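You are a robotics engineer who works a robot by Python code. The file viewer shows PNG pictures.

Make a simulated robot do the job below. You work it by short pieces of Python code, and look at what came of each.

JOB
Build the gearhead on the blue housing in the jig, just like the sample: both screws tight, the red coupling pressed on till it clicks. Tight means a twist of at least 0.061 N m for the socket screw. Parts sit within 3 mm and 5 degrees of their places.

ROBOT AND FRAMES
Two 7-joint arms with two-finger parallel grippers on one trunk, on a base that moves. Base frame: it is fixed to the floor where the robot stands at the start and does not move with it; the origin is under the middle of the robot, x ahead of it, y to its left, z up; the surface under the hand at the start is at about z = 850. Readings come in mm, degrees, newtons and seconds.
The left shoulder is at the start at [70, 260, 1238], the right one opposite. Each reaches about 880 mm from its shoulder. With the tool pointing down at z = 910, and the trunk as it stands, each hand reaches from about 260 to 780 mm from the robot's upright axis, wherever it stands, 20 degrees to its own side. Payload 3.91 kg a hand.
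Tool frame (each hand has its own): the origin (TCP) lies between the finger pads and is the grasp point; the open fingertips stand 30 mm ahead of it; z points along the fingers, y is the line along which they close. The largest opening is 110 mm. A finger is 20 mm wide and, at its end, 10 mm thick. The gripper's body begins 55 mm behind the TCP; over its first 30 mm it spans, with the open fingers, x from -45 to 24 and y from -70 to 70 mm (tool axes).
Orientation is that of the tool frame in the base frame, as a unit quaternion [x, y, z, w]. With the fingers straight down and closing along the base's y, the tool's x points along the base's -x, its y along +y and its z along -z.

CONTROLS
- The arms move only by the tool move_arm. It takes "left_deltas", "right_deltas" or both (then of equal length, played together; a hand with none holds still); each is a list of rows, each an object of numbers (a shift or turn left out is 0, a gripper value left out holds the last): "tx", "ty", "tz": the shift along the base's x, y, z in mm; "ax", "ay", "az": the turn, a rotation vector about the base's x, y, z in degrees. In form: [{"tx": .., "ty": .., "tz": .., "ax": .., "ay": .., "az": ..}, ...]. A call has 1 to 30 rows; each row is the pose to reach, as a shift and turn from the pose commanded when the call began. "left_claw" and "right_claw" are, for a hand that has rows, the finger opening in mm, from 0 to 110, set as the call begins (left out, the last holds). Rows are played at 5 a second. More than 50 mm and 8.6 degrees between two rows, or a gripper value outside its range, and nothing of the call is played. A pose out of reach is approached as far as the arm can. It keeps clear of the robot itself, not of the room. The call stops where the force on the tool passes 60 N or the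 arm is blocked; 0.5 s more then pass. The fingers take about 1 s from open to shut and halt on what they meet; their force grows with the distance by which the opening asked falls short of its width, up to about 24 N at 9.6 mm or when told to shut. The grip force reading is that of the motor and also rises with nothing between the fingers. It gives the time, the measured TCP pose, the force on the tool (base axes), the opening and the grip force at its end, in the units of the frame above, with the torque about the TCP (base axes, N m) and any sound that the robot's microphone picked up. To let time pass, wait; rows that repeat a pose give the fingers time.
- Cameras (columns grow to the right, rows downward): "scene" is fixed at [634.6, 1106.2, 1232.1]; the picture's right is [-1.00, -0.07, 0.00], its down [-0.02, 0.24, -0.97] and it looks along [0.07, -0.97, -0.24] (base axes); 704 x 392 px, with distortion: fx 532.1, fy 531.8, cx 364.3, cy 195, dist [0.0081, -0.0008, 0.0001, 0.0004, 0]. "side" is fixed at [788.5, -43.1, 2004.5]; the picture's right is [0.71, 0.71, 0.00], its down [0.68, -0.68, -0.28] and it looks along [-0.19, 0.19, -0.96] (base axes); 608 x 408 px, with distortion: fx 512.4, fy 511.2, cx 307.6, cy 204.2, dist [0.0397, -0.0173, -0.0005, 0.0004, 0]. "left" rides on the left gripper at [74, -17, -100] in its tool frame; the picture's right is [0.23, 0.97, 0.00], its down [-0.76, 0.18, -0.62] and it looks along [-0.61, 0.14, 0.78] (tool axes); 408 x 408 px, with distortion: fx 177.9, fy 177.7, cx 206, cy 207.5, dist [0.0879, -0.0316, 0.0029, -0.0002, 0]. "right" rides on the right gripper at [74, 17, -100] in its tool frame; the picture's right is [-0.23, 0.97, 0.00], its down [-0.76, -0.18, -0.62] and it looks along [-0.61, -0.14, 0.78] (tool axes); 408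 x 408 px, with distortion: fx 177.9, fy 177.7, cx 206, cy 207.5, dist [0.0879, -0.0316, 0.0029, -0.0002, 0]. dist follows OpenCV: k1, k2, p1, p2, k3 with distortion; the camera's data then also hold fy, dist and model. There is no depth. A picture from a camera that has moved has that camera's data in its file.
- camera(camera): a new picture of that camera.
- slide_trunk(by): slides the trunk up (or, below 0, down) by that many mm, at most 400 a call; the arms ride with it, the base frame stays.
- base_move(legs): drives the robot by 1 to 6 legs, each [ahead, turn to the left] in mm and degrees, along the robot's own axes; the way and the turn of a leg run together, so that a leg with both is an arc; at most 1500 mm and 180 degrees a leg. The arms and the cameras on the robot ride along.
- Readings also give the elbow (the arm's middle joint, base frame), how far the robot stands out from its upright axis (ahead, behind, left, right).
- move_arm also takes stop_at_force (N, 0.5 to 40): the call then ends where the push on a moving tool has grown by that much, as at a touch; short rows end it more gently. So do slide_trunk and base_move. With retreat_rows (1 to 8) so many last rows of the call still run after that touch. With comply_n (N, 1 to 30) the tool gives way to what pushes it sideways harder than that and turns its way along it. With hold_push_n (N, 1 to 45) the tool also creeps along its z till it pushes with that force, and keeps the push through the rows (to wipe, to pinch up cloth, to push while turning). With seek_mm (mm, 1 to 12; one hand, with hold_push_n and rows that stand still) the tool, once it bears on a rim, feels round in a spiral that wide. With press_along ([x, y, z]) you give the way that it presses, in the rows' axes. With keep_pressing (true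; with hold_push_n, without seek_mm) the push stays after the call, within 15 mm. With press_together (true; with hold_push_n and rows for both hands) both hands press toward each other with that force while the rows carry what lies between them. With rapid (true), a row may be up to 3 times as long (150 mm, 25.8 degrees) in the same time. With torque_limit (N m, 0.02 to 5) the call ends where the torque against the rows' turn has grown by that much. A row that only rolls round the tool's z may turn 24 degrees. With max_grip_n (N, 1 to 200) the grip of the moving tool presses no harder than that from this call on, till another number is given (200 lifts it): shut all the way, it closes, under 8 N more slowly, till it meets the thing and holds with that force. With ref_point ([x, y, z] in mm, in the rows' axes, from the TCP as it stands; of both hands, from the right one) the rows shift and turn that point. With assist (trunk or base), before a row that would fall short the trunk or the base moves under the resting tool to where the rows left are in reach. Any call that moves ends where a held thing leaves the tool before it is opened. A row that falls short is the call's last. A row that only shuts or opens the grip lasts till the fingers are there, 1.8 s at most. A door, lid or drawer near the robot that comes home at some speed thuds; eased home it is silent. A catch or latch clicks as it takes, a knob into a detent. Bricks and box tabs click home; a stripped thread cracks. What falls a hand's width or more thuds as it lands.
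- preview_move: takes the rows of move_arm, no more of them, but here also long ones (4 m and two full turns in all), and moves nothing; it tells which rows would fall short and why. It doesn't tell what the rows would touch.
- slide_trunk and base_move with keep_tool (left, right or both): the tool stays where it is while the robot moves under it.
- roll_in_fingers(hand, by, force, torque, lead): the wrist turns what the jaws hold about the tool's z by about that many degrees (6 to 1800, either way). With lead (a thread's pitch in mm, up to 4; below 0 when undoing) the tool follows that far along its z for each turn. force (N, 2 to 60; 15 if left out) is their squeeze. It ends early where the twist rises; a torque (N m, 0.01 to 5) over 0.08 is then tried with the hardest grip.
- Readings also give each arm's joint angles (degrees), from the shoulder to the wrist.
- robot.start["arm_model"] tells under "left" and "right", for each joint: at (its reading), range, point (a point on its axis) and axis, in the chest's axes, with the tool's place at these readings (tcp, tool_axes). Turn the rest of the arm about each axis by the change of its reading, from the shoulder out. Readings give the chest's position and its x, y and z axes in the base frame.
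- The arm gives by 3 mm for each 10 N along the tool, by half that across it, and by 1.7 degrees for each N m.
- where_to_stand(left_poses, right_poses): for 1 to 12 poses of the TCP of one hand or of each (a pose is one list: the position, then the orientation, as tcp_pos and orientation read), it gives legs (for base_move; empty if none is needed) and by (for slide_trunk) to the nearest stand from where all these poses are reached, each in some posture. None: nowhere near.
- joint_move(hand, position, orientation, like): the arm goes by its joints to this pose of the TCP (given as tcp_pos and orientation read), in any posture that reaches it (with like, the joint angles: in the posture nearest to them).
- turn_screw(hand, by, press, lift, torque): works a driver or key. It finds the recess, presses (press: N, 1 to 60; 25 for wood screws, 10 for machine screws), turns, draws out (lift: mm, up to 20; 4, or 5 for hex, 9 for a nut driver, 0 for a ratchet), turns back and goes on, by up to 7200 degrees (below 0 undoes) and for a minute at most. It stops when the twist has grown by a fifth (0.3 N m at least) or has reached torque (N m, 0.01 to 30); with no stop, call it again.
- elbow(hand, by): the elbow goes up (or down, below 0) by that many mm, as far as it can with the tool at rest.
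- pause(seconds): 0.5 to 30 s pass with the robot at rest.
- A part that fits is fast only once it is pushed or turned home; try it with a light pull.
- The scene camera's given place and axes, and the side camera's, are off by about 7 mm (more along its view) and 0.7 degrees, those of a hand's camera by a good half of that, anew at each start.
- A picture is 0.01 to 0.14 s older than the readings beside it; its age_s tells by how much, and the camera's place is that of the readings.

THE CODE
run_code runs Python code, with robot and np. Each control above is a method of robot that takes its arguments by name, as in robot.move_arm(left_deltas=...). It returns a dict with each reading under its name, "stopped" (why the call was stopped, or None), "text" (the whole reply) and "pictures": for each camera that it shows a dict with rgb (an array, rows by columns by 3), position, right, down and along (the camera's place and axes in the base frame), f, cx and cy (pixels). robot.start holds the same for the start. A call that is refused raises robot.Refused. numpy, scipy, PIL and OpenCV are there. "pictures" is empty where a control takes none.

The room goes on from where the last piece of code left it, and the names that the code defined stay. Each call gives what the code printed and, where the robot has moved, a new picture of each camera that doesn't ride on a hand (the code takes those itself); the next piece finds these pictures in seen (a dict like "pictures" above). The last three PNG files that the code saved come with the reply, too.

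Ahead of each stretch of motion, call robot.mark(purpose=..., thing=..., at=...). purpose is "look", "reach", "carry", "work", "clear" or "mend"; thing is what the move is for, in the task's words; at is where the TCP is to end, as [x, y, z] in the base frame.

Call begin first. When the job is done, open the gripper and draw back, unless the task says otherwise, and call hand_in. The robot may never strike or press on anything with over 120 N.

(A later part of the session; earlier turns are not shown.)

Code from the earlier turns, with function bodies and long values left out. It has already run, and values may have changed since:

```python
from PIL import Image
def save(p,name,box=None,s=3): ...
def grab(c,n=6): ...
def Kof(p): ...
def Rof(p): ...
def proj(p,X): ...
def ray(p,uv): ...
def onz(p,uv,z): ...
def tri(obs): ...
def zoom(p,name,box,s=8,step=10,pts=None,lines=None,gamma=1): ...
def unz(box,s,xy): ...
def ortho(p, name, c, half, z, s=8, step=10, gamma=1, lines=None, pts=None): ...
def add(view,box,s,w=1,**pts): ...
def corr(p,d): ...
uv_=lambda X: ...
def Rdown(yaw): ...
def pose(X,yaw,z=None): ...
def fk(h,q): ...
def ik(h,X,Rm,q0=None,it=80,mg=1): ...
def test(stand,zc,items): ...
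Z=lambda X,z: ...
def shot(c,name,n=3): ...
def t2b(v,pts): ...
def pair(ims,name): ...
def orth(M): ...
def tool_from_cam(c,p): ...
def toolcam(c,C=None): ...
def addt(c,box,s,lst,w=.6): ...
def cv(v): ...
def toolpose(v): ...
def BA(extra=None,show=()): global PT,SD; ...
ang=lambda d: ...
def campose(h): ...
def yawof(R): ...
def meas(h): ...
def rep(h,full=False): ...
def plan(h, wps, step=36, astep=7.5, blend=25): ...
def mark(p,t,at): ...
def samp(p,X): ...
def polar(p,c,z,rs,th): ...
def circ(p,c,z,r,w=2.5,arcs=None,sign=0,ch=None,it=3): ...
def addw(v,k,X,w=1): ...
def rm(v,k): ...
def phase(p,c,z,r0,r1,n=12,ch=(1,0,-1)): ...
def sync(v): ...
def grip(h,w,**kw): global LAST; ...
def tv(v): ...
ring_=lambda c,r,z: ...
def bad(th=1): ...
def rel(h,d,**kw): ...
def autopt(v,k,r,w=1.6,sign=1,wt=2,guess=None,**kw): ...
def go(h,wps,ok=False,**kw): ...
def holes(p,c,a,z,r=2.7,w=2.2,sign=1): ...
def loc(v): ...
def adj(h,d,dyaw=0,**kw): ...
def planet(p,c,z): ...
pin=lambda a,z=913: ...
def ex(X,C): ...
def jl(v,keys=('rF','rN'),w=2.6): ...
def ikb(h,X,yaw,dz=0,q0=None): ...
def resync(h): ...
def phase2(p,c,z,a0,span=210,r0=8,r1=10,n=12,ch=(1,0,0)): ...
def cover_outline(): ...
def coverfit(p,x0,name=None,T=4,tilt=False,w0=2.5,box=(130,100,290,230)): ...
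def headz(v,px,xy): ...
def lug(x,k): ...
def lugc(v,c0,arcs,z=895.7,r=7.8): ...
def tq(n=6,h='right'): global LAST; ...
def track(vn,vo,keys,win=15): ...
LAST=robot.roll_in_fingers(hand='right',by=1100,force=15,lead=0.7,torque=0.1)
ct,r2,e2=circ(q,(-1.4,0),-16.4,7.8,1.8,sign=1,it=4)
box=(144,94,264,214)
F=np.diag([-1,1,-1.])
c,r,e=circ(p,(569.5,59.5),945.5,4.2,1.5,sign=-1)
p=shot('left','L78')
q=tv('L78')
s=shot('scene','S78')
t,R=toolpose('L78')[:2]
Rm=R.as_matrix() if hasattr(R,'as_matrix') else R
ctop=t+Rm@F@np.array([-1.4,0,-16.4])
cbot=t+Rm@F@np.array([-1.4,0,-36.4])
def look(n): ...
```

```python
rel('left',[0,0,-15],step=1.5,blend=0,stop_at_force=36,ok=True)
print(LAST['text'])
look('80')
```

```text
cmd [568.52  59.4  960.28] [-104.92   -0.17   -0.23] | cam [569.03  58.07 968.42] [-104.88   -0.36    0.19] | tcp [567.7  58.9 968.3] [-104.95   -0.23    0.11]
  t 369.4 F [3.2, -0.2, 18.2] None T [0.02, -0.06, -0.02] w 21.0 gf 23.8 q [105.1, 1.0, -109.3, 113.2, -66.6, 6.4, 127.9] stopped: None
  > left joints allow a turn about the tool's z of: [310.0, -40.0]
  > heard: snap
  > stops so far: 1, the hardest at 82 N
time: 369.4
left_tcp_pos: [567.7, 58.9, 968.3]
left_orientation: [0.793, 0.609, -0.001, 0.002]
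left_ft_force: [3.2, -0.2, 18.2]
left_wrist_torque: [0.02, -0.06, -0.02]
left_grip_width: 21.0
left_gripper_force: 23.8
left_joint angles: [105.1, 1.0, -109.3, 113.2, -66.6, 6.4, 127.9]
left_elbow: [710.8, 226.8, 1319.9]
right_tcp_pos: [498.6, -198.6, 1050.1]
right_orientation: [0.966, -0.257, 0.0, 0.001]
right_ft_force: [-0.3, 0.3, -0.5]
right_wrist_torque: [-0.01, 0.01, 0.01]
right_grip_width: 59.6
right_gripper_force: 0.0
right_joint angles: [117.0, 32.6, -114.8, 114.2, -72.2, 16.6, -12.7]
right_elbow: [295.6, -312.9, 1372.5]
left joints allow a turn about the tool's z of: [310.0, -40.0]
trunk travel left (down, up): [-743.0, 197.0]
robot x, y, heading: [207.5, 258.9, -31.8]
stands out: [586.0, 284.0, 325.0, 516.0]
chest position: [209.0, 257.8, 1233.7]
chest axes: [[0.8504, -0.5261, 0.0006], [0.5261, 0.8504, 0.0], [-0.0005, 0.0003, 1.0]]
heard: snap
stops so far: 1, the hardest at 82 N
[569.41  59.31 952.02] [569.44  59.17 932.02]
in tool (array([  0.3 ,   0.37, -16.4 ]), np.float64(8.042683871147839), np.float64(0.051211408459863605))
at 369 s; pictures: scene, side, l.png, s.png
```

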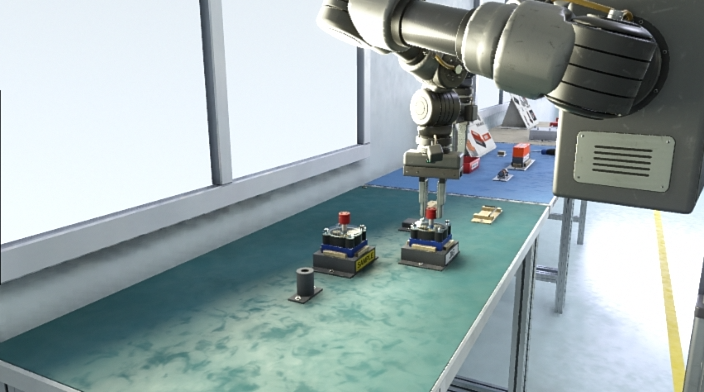

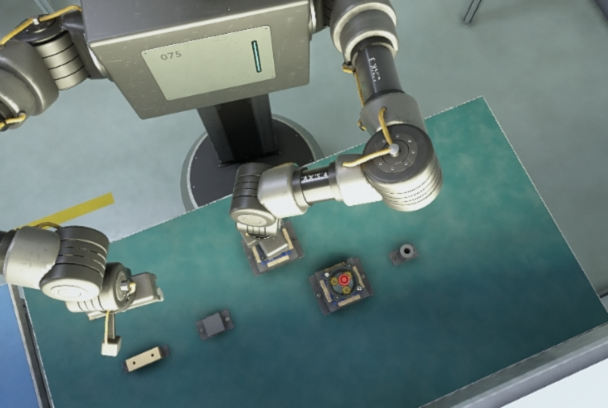

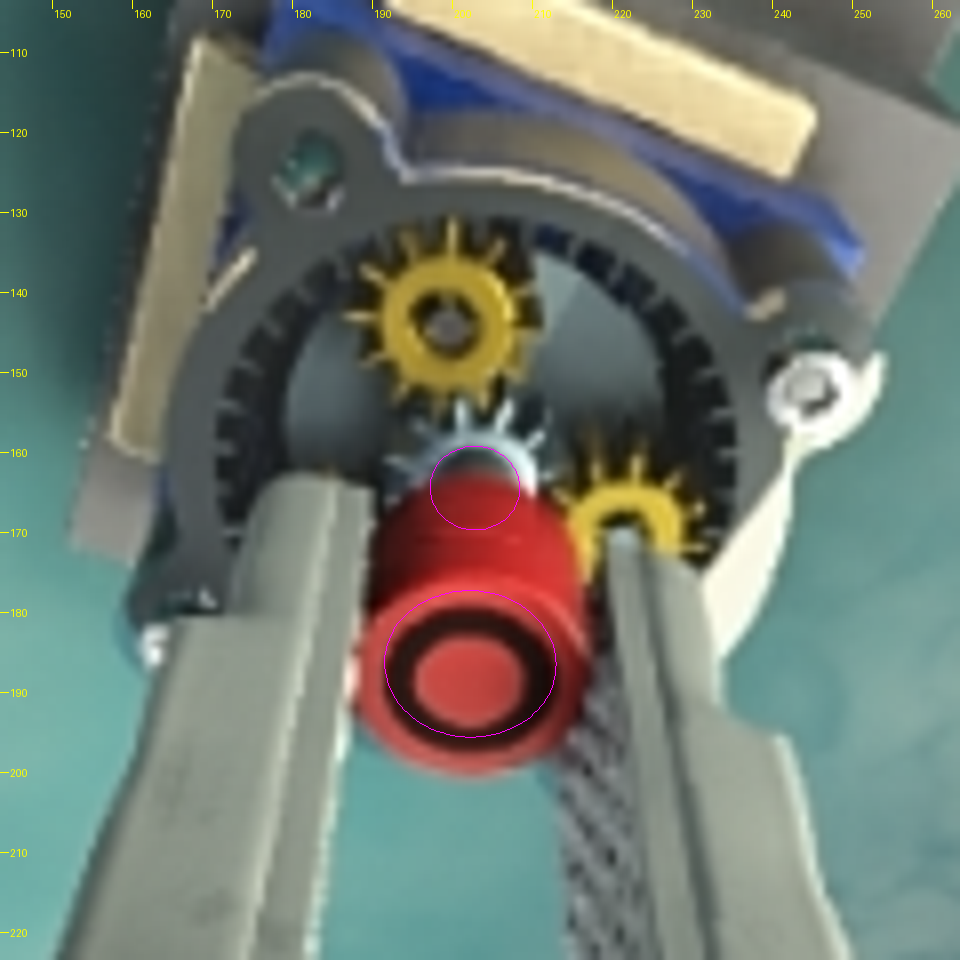

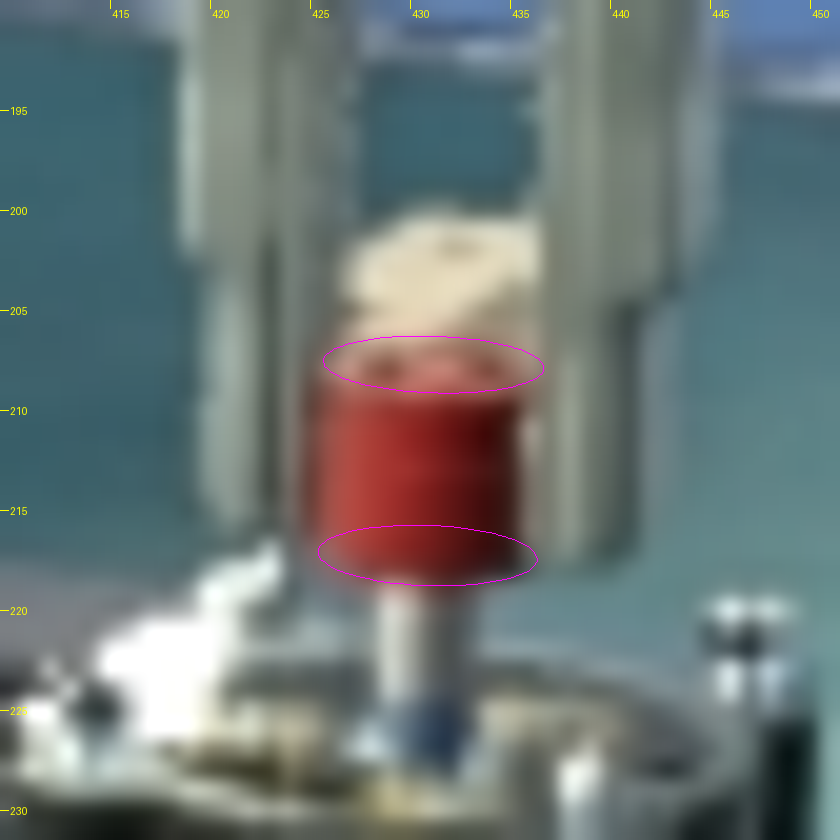

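```python
mark('work','red coupling',(568.5,59.4,971))
rel('left',[0,0,11],step=3,blend=0,hold=2,ok=True)
look('81')
```

```text
cmd [568.52  59.4  971.28] [-104.92   -0.17   -0.23] | cam [569.53  59.9  969.06] [-104.86   -0.09   -0.2 ] | tcp [568.   59.  968.5] [-104.86   -0.02   -0.16]
  t 370.9 F [0.9, -0.4, -5.8] [0.66, 0.12, -4.66] T [-0.01, -0.03, -0.02] w 20.8 gf 23.5 q [105.3, 1.2, -109.0, 113.4, -66.8, 7.0, 127.9] stopped: None
  > left joints allow a turn about the tool's z of: [310.0, -40.0]
  > stops so far: 1, the hardest at 82 N
[569.83  61.24 952.66] [569.75  61.22 932.66]
in tool (array([  0.3 ,   0.34, -16.4 ]), np.float64(8.03856549081843), np.float64(0.05040169986422072))
at 371 s; pictures: scene, side, l.png, s.png
```

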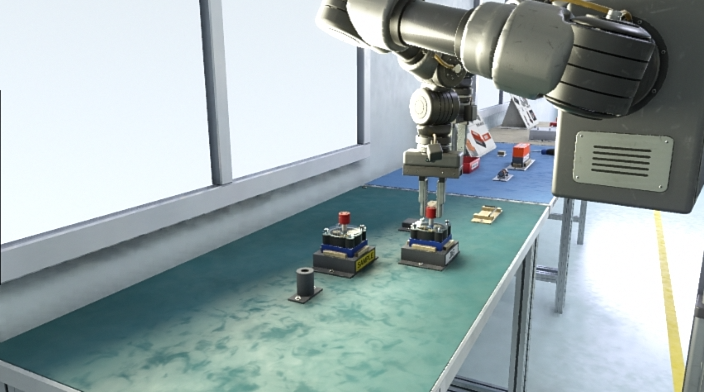

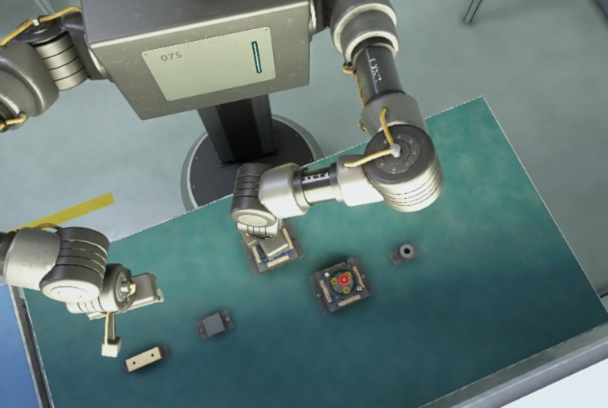

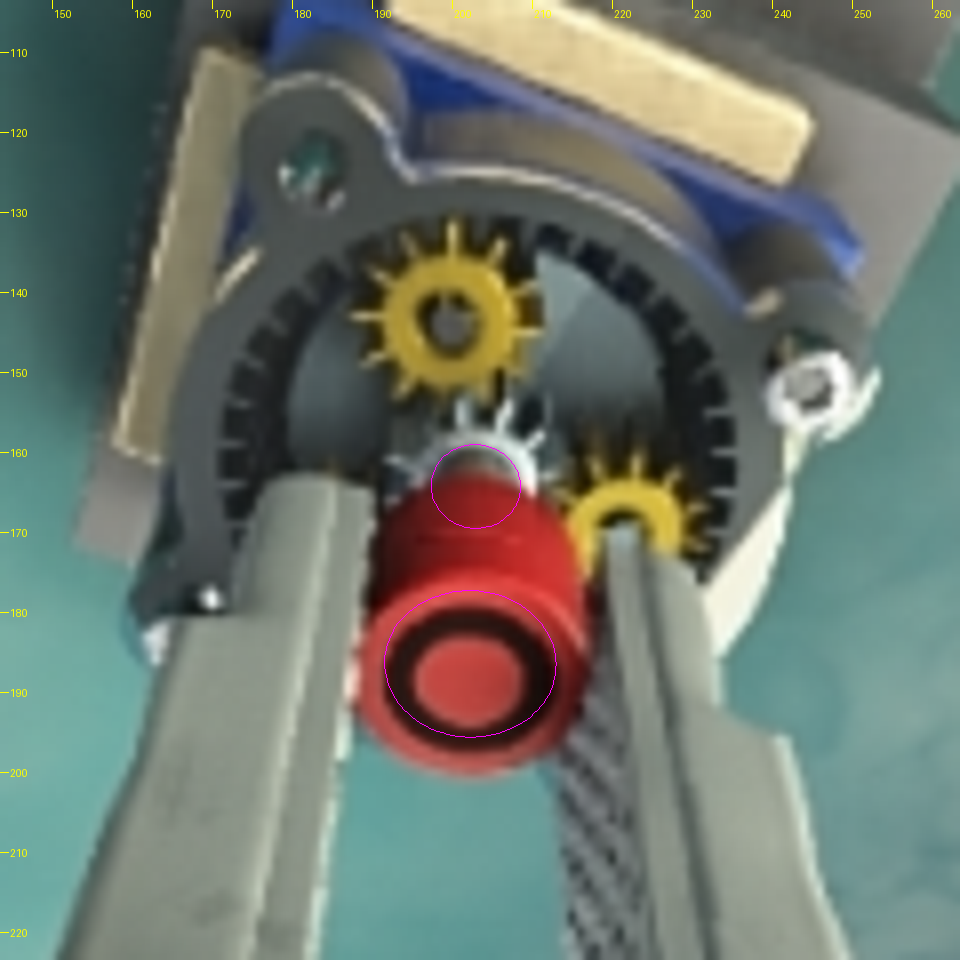

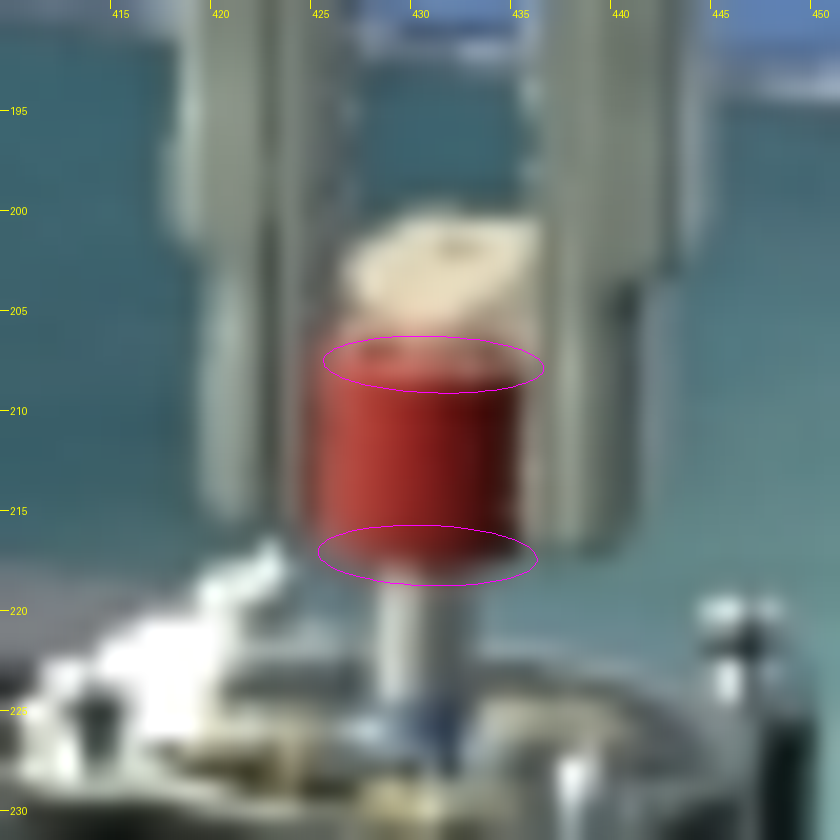

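```python
mark('clear','red coupling',(610,190,1070))
go('left',[((568.5,59.4,1030),-105),((610,190,1070),-105)],claw=40,pre=2,step=32)
p=shot('left','L82'); s=shot('scene','S82'); d=shot('side','D82')
zoom(p,'l.png',(130,150,370,300),5)
a=zoom(s,None,(400,200,462,260),12,step=5,lines=[proj(s,ring_((568.9,60.2),11,953.5))])
b=zoom(s,None,(313,205,375,265),12,step=5,lines=[proj(s,ring_(PT['scpl'][:2],11,953.5))])
im=Image.new('RGB',(a.width+b.width,a.height)); im.paste(b,(0,0)); im.paste(a,(b.width,0)); im.save('s.png')
zoom(d,'d.png',(235,205,385,325),8)
```

```text
cmd [ 610.  190. 1070.] [-105.    0.    0.] | cam [ 607.76  188.89 1070.1 ] [-105.03   -0.29   -0.23] | tcp [ 608.6  188.7 1069.8] [-104.95   -0.18   -0.14]
  t 374.1 F [0.0, 0.3, -0.3] None T [0.0, -0.01, 0.02] w 40.0 gf 0.0 q [118.3, 23.6, -102.3, 136.1, -70.5, 17.4, 129.5] stopped: None
  > left joints allow a turn about the tool's z of: [300.0, -40.0]
  > stops so far: 1, the hardest at 82 N
at 374 s; pictures: scene, side, l.png, s.png, d.png
```

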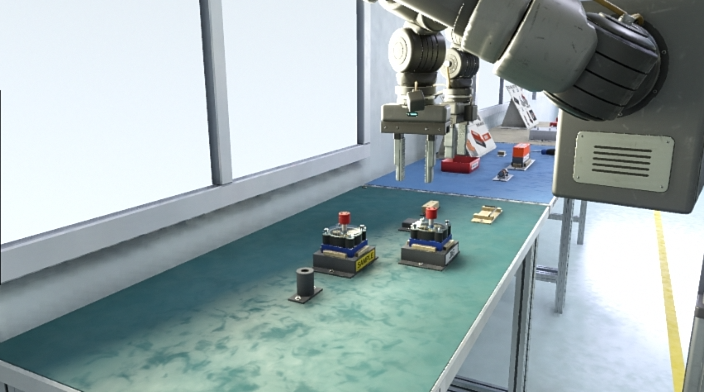

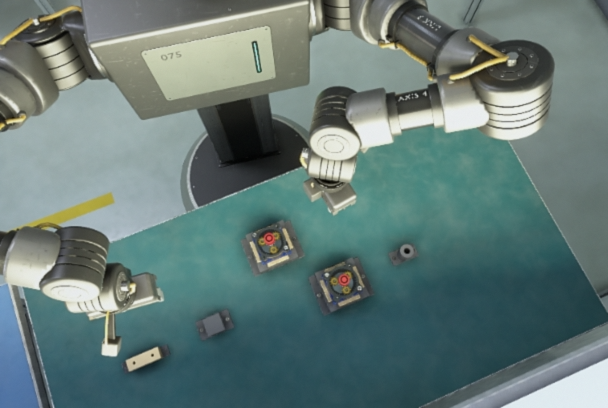

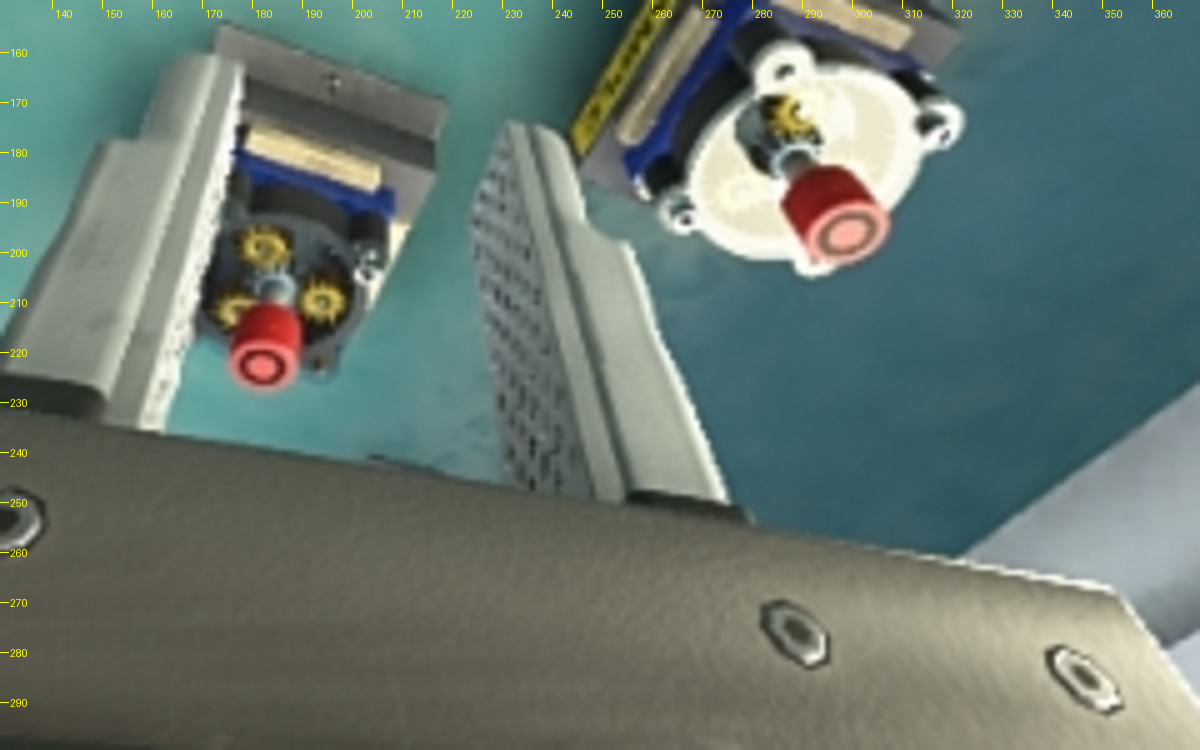

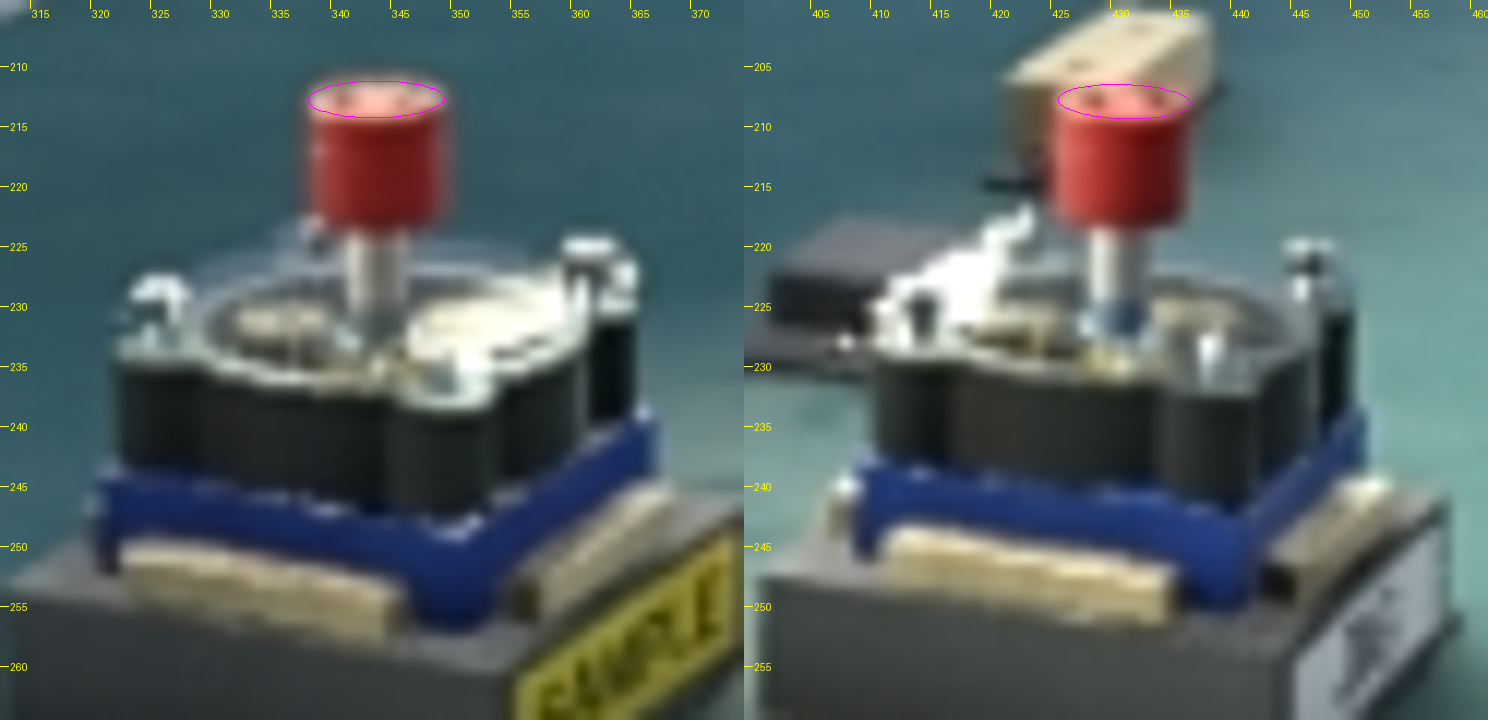

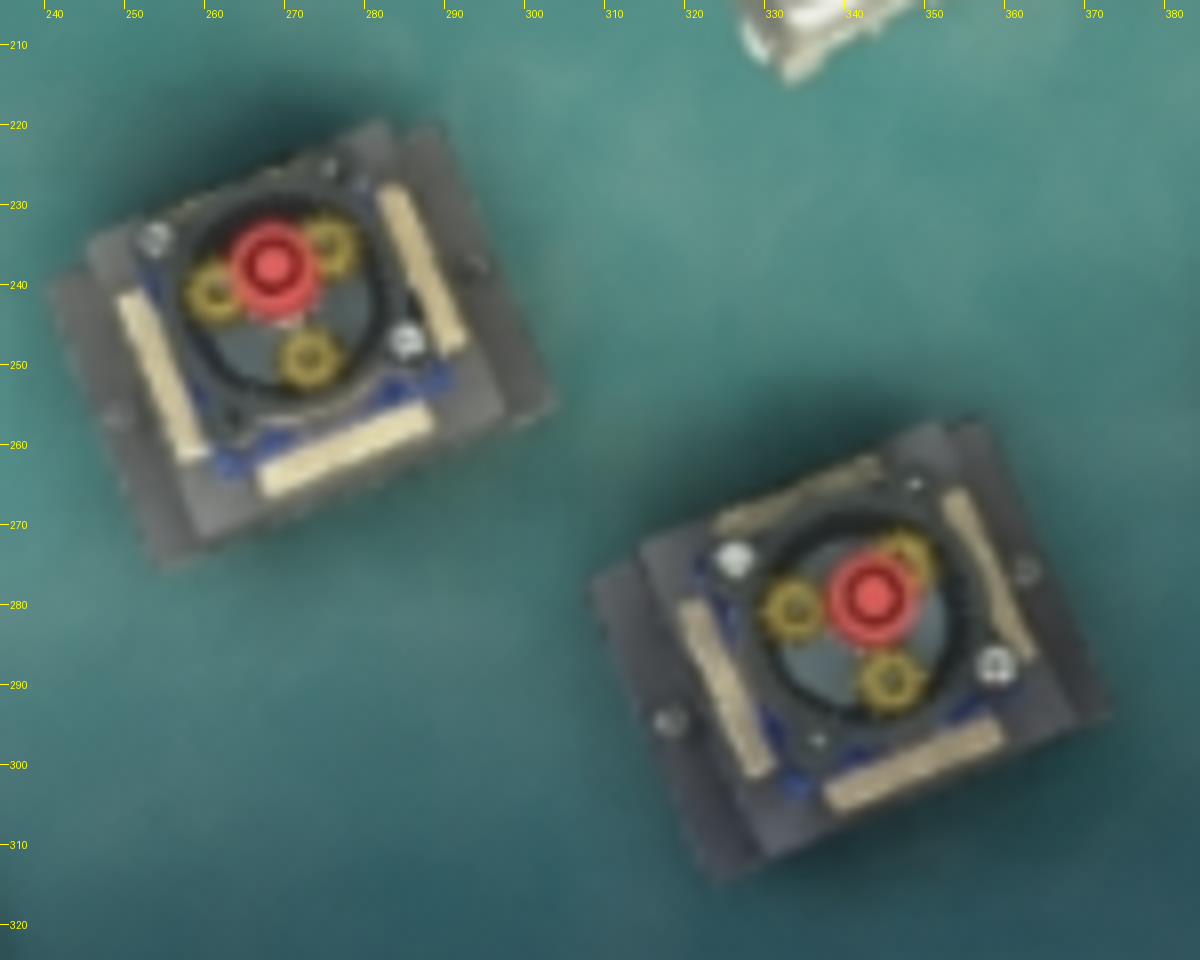

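```python
s0=robot.start['pictures']['scene']; d0=robot.start['pictures']['side']
def stack(ims,name):
    im=Image.new('RGB',(ims[0].width,sum(i.height for i in ims))); y=0
    for i in ims: im.paste(i,(0,y)); y+=i.height
    im.save(name)
stack([zoom(s0,None,(170,130,570,330),3.3,step=50),zoom(s,None,(170,130,570,330),3.3,step=50)],'a.png')
stack([zoom(d0,None,(60,150,560,400),2.4,step=50),zoom(d,None,(60,150,560,400),2.4,step=50)],'b.png')
stack([zoom(s0,None,(460,198,515,230),16),zoom(s,None,(460,198,515,230),16)],'c.png')
```

```text
at 374 s; pictures: a.png, b.png, c.png
```

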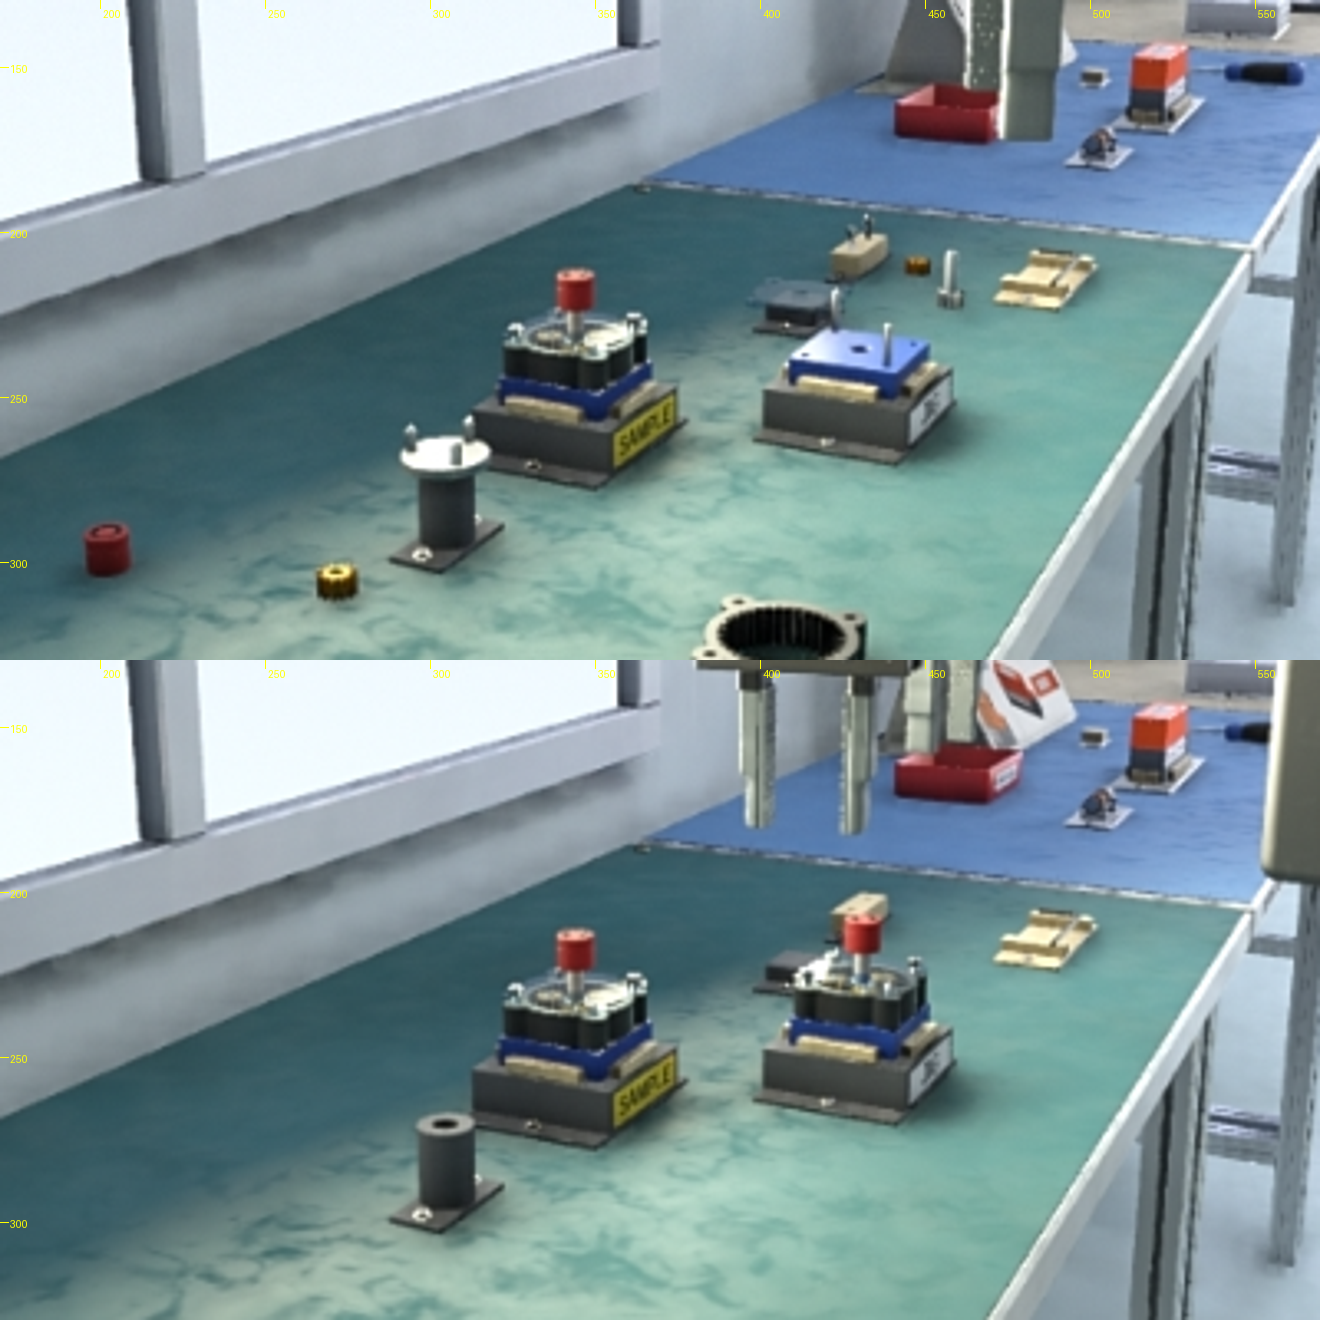

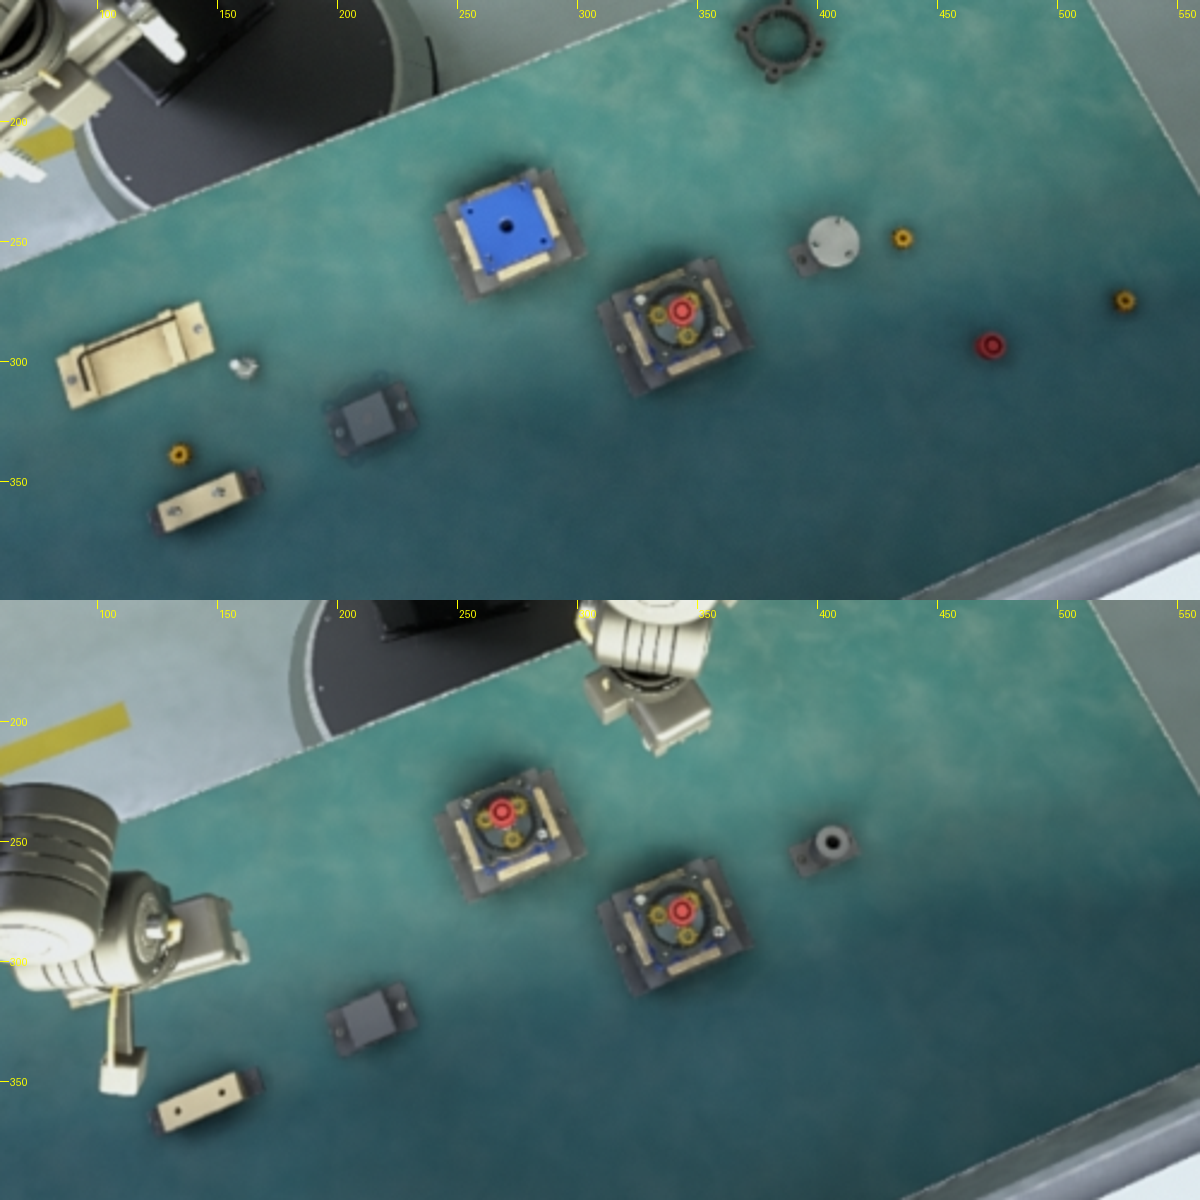

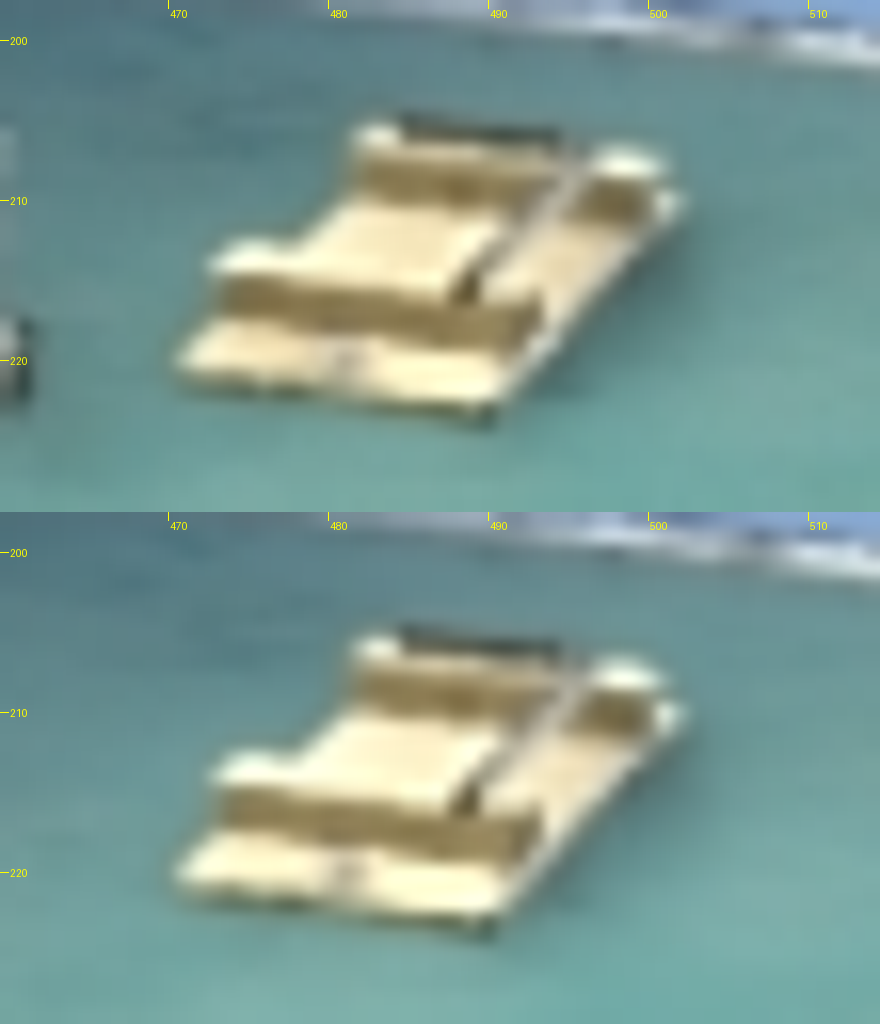

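Request:
hand_in()

```text
Handed in.
```

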